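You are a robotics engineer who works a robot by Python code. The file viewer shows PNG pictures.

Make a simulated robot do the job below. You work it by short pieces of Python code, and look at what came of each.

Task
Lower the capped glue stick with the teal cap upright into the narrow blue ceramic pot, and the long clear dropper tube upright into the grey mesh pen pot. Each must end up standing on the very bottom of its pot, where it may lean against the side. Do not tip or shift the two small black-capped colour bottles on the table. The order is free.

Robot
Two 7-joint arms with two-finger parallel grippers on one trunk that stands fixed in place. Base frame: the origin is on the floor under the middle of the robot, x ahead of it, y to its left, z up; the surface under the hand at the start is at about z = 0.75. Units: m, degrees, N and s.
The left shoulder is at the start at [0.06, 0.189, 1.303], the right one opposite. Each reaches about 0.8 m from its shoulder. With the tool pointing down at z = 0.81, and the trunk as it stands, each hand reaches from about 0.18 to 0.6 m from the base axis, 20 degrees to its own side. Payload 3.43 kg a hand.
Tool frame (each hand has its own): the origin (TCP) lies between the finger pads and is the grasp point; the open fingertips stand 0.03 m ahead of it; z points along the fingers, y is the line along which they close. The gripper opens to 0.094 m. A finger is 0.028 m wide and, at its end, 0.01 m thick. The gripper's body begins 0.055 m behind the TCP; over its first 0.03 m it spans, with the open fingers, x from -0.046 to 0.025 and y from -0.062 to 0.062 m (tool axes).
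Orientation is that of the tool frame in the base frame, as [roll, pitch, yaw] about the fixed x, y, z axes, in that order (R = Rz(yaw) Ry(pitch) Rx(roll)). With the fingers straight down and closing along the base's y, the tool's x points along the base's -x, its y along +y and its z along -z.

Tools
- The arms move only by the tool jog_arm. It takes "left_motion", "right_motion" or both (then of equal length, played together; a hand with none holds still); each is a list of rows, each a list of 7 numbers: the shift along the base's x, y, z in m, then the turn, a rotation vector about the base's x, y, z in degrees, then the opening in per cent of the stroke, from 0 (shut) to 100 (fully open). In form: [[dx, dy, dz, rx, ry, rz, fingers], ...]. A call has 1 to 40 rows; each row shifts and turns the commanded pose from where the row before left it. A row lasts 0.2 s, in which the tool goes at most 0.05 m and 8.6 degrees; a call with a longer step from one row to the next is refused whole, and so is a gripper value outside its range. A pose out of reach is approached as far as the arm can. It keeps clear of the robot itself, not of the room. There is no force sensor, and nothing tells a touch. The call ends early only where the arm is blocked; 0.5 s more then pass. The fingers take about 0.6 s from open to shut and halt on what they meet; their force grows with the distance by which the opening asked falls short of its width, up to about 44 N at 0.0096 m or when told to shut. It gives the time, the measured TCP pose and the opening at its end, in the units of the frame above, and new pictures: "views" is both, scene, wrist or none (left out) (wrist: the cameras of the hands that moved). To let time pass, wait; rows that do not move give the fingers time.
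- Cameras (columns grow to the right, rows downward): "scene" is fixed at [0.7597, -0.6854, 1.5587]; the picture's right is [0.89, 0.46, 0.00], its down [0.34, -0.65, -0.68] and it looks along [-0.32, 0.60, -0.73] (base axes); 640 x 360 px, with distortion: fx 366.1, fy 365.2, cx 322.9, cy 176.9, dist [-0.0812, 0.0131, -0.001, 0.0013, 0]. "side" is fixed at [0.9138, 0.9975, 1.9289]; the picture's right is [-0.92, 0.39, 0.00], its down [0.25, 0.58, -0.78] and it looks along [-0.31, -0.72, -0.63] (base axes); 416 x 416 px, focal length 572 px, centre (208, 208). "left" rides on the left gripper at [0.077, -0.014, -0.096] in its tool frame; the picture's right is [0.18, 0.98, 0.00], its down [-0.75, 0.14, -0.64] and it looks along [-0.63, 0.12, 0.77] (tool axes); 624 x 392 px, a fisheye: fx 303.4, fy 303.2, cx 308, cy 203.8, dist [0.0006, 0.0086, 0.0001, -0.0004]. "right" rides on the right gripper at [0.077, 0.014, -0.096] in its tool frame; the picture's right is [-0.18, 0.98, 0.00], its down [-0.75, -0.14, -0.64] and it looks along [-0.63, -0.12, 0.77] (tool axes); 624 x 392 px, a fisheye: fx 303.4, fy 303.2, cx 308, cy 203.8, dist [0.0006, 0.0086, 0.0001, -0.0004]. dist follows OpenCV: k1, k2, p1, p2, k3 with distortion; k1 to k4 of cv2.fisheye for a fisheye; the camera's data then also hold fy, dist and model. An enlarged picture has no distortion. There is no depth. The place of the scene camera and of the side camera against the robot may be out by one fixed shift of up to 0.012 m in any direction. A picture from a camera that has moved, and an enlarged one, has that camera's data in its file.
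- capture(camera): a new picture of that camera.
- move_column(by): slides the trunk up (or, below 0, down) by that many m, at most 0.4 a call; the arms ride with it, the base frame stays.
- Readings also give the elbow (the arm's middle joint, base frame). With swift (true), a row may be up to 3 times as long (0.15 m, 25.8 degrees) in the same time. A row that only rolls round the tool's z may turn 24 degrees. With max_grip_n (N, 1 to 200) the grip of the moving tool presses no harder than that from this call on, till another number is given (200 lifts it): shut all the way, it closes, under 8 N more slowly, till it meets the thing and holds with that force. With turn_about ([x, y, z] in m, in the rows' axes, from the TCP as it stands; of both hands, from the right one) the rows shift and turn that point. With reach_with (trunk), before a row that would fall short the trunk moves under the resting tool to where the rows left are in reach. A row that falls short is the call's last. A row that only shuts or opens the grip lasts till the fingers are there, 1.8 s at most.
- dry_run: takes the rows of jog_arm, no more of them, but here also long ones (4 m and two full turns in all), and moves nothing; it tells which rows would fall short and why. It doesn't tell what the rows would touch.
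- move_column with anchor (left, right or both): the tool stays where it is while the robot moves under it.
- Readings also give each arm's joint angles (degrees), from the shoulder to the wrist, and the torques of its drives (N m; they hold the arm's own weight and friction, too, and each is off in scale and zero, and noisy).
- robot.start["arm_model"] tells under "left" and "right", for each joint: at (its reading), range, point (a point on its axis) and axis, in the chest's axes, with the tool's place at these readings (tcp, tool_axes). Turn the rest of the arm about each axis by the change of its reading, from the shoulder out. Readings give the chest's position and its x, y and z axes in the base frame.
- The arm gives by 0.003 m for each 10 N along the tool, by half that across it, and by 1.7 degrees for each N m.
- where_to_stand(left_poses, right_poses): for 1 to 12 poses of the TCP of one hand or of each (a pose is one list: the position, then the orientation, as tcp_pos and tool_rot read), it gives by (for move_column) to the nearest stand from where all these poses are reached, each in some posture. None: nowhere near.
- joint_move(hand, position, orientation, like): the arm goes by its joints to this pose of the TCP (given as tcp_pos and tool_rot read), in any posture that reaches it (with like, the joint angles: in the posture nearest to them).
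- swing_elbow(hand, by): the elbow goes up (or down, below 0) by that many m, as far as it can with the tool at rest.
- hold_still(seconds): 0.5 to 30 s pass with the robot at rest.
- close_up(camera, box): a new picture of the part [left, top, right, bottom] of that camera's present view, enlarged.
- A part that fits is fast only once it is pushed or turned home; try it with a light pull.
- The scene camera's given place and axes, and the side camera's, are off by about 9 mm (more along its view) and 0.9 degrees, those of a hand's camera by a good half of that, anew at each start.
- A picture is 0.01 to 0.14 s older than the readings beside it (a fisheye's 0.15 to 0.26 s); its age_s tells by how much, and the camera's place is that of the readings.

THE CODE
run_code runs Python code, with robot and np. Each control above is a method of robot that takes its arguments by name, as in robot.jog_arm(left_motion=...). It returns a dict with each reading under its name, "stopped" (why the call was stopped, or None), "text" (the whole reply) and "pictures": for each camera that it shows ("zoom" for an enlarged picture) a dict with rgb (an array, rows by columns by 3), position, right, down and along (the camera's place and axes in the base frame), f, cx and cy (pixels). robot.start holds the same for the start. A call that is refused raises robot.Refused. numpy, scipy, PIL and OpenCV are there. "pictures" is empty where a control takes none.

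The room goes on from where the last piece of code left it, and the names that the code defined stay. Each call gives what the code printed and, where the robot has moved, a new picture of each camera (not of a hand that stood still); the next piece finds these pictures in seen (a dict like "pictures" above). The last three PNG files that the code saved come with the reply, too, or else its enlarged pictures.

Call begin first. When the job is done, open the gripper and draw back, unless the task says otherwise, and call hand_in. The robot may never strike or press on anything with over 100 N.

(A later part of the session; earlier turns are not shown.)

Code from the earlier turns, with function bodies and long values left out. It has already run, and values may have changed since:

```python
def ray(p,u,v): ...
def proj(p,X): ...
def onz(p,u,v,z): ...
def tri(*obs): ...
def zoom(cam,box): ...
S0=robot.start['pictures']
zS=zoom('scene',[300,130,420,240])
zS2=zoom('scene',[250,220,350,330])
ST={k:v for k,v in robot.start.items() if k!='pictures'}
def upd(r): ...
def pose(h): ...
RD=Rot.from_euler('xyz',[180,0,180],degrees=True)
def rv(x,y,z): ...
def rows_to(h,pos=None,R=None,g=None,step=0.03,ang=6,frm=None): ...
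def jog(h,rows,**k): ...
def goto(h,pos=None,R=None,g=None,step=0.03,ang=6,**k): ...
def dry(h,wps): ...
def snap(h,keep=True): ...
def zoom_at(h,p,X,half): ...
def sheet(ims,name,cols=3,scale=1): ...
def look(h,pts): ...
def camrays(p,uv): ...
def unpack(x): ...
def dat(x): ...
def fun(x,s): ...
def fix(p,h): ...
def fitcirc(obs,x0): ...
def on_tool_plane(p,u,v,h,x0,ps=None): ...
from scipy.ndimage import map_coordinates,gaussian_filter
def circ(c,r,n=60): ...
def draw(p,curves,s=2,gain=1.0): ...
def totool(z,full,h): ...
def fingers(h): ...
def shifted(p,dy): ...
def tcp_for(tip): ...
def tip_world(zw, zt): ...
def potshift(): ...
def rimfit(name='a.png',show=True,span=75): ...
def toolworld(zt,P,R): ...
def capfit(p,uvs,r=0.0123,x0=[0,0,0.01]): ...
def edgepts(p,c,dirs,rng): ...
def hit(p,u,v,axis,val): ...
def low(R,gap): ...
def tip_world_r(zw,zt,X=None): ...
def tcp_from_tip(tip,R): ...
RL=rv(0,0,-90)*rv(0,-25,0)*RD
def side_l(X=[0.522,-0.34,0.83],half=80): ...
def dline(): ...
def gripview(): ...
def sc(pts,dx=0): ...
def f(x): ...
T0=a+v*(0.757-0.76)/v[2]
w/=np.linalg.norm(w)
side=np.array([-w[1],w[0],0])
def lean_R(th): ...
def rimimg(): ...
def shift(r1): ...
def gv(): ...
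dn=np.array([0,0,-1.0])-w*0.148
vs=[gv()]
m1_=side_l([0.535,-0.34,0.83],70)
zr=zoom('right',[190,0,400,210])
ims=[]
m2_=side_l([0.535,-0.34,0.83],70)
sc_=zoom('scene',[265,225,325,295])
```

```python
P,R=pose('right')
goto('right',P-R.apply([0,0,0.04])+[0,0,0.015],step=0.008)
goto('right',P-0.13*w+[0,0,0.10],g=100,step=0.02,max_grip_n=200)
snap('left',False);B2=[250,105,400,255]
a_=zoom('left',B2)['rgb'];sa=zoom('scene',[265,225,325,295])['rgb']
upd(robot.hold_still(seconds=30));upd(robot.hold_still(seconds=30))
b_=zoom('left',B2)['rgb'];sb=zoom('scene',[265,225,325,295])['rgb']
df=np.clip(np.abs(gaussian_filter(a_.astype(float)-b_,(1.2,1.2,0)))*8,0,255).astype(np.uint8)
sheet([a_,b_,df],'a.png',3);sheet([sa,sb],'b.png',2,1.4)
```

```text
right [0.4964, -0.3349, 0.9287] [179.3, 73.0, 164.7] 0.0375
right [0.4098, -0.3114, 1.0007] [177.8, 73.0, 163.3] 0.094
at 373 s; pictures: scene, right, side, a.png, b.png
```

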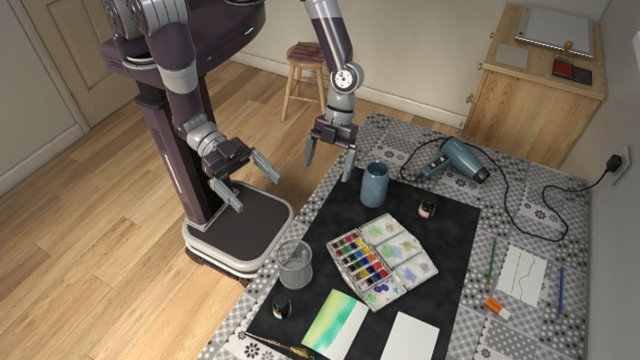

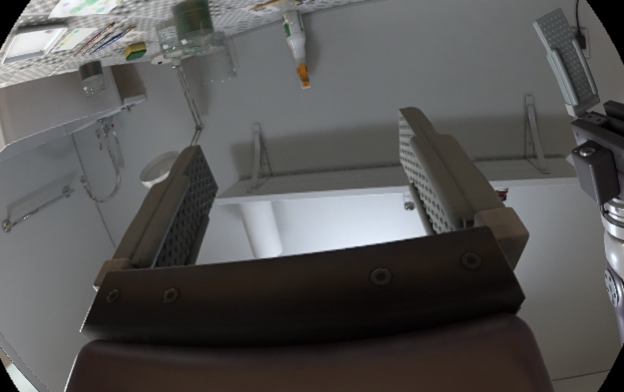

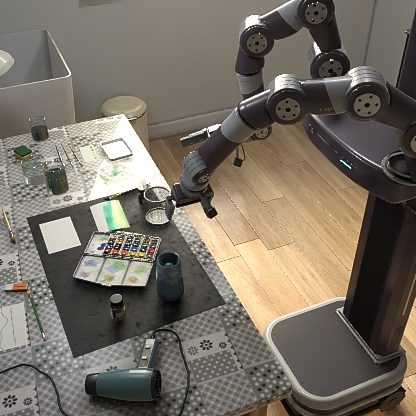

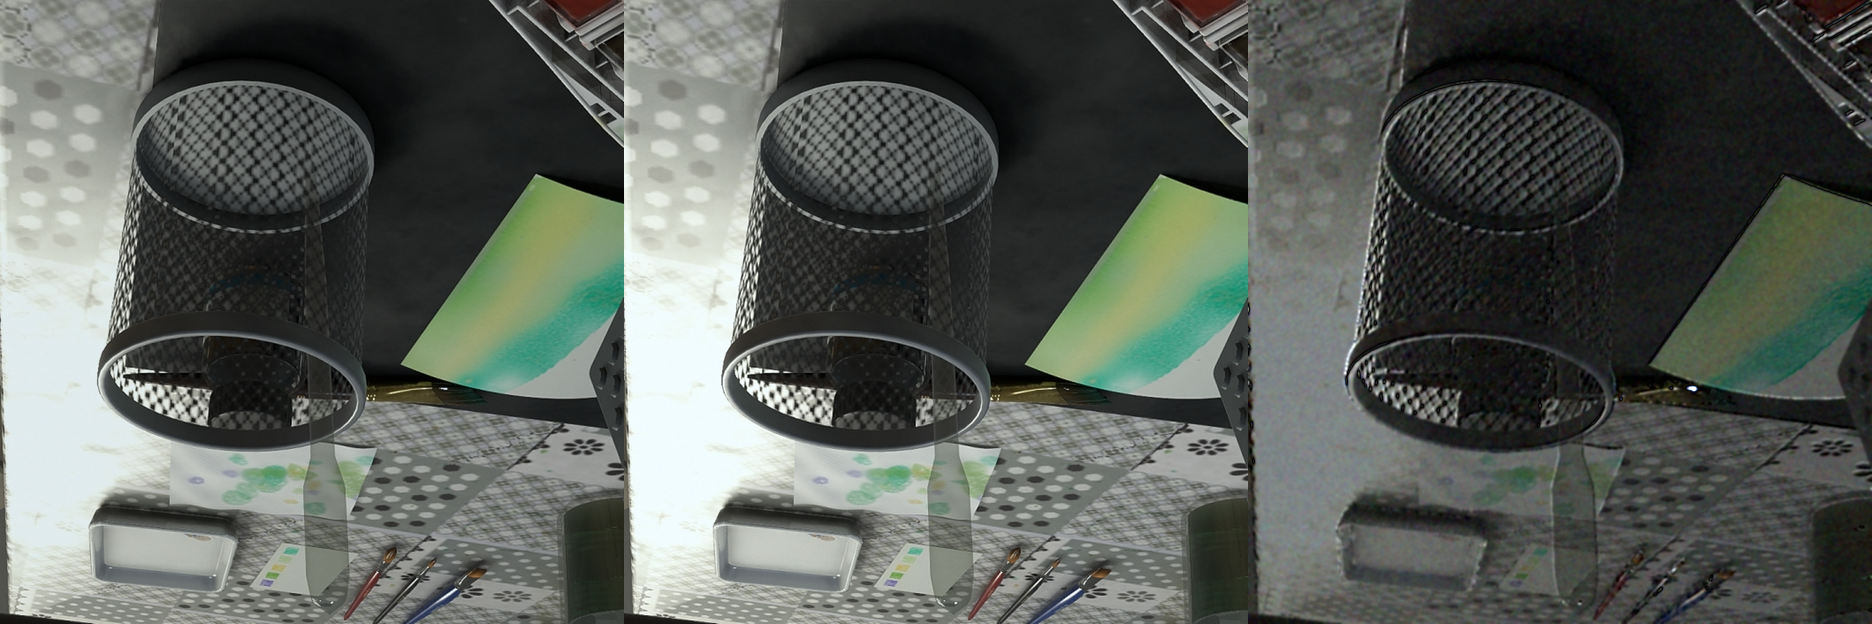

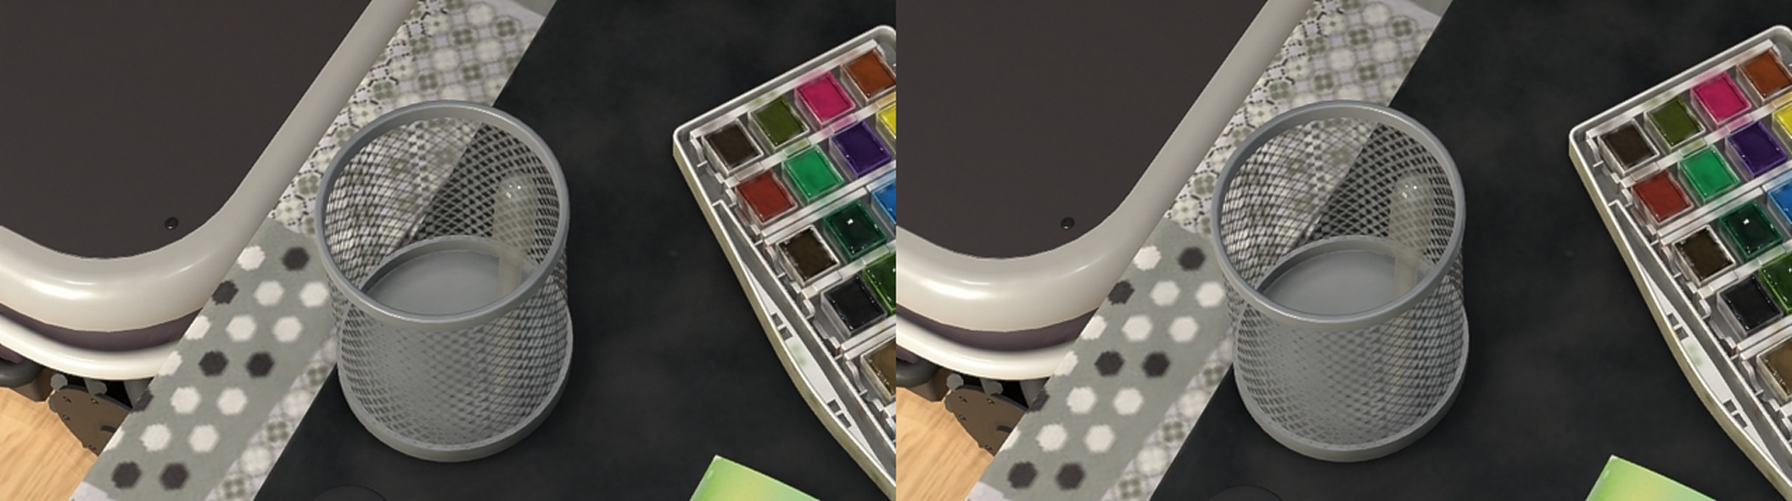

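```python
goto('left',[0.49,-0.10,1.03],RL)
wps=[([0.54,0.0,1.02],rv(0,0,-90)*RD),([0.565,-0.05,1.0],rv(0,0,-140)*rv(0,15,0)*RD)]
r=dry('left',wps)
if 'every row' in r['text']:
    for p,R in wps: goto('left',p,R)
    pl=snap('left',False);zq=fix(zoom_at('left',pl,[0.596,-0.024,0.85],55),'left')
    goto('left',[0.52,0.05,1.06],rv(0,0,-60)*RD)
goto('left',[0.40,0.22,1.08],RD)
P,R=pose('right');goto('right',P-0.03*w+[0,0,0.05])
fin=robot.capture(camera='scene')['pictures']['scene']['rgb'];st=S0['scene']['rgb']
df=np.clip(np.abs(gaussian_filter(fin.astype(float)-st,(0.7,0.7,0)))*5,0,255).astype(np.uint8)
sheet([st[100:360,200:640],fin[100:360,200:640],df[100:360,200:640]],'b.png',3,1.4)
e1=zoom('scene',[300,130,420,240]);e2=zoom('scene',[250,220,350,330])
sheet([zS,e1,zS2,e2],'c.png',2)
sheet([draw(zq,[circ([0.596,-0.0245,0.8525],0.0123),circ([0.596,-0.0245,0.757],0.0125)],1.4,1.6)],'a.png',1)
```

```text
left [0.4875, -0.0993, 1.0287] [180.0, 25.0, 90.0] 0.0939
every row is in reach
left [0.5421, 0.0015, 1.0198] [180.0, 0.0, 90.1] 0.0939
left [0.5644, -0.0504, 1.0001] [-179.9, -15.0, 39.8] 0.0939
left [0.519, 0.0483, 1.0613] [179.7, -0.3, 119.8] 0.0939
left [0.4007, 0.2205, 1.0789] [179.9, 0.0, -179.8] 0.0939
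right [0.3809, -0.3025, 1.0502] [178.2, 73.1, 163.3] 0.094
at 385 s; pictures: scene, right, left, side, b.png, c.png, a.png
```

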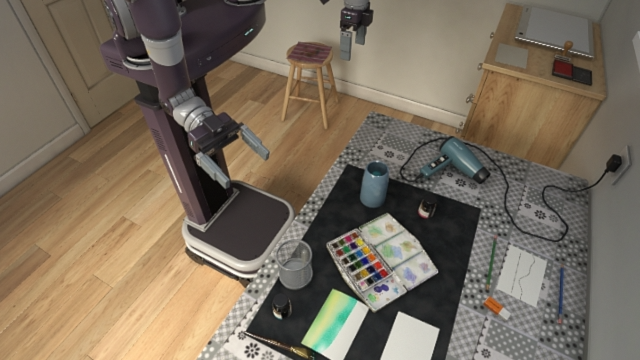

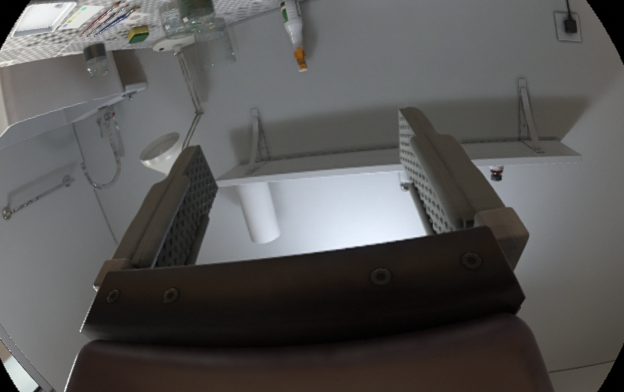

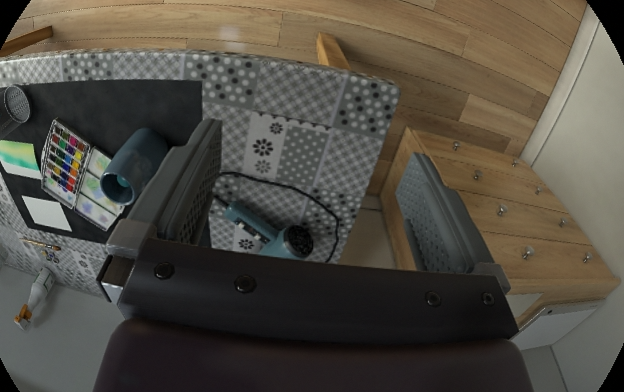

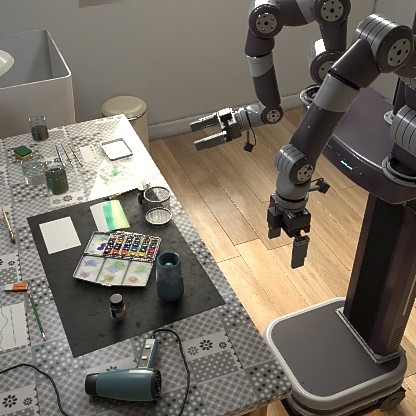

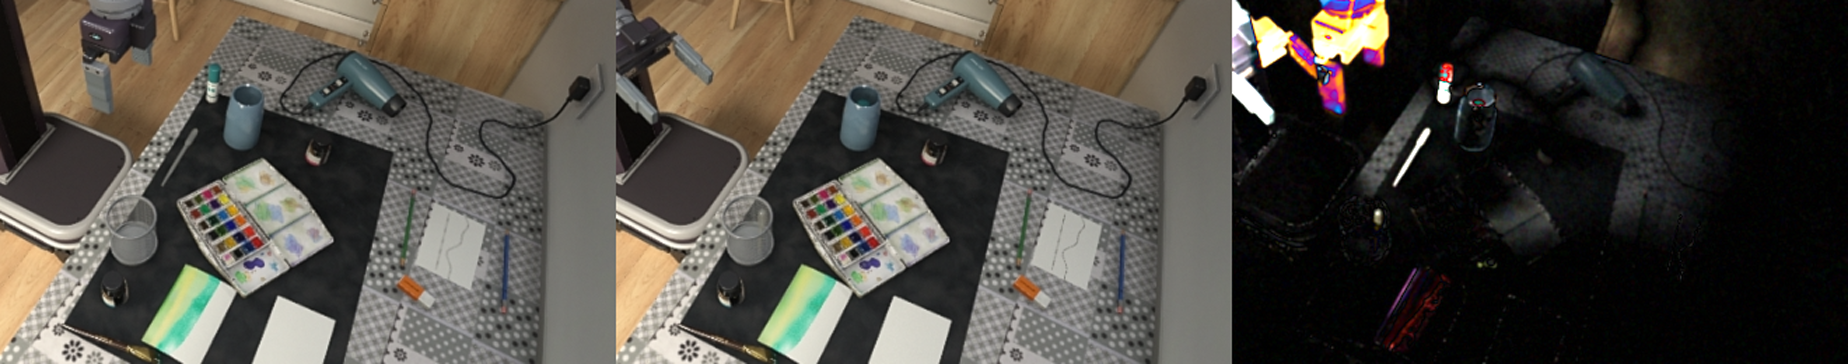

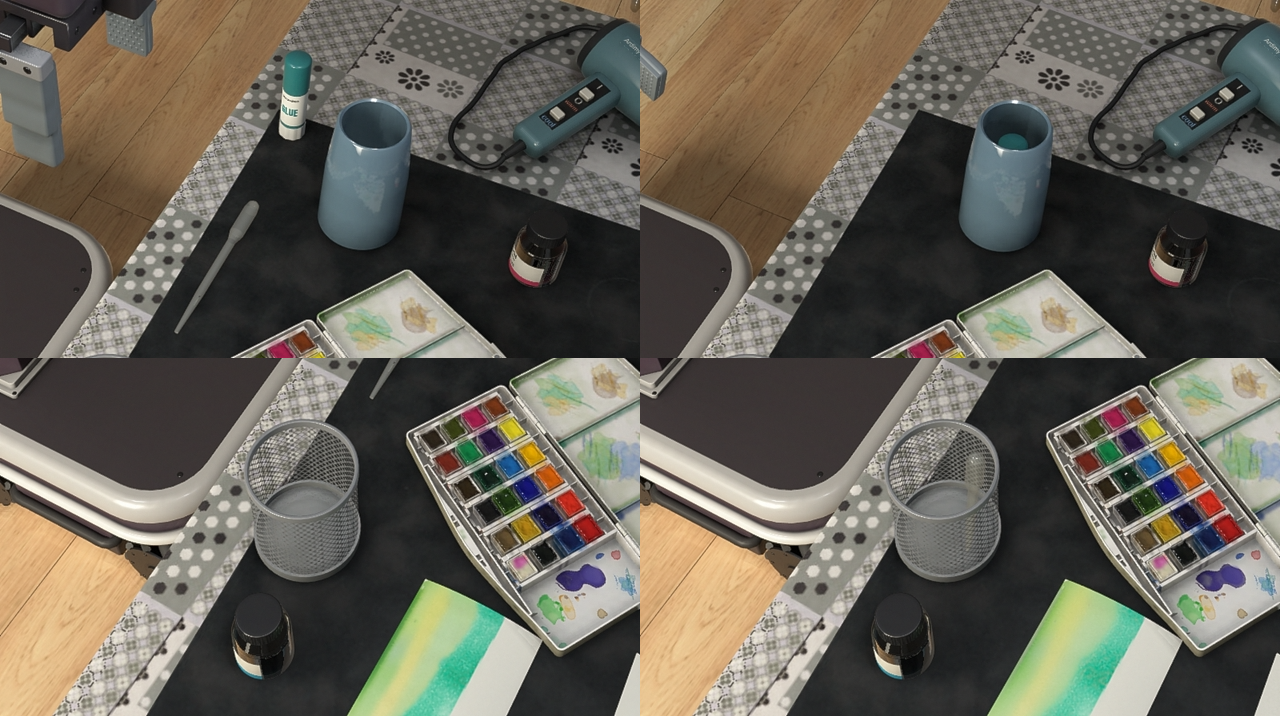

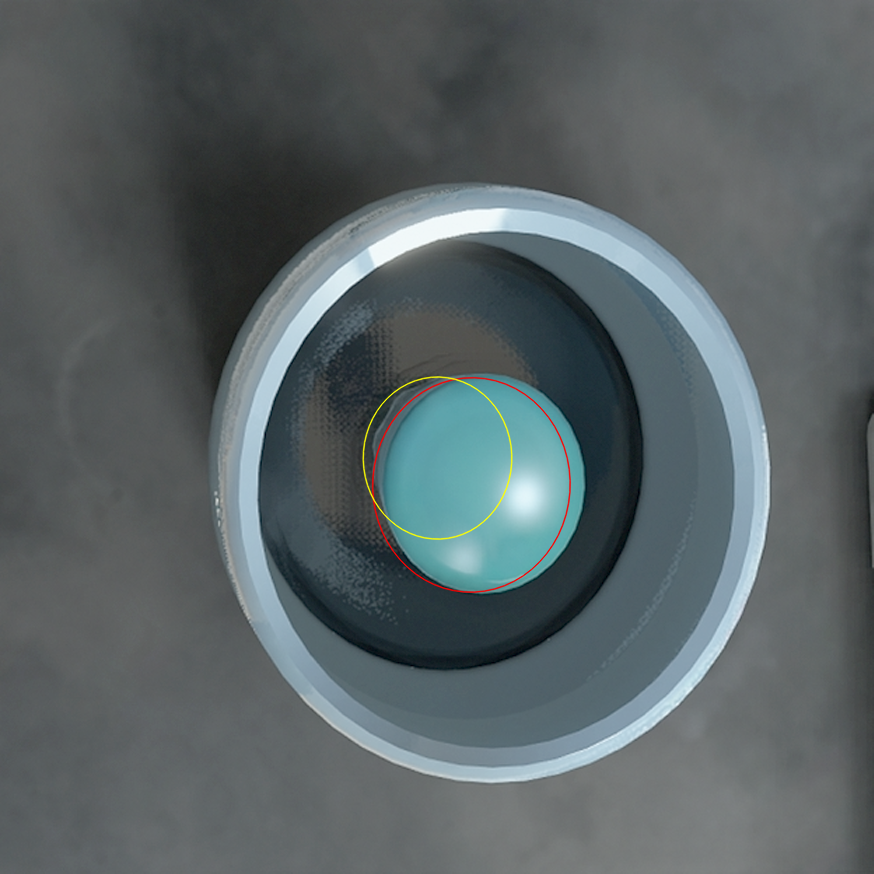

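Request:
hand_in()

```text
Handed in.
```

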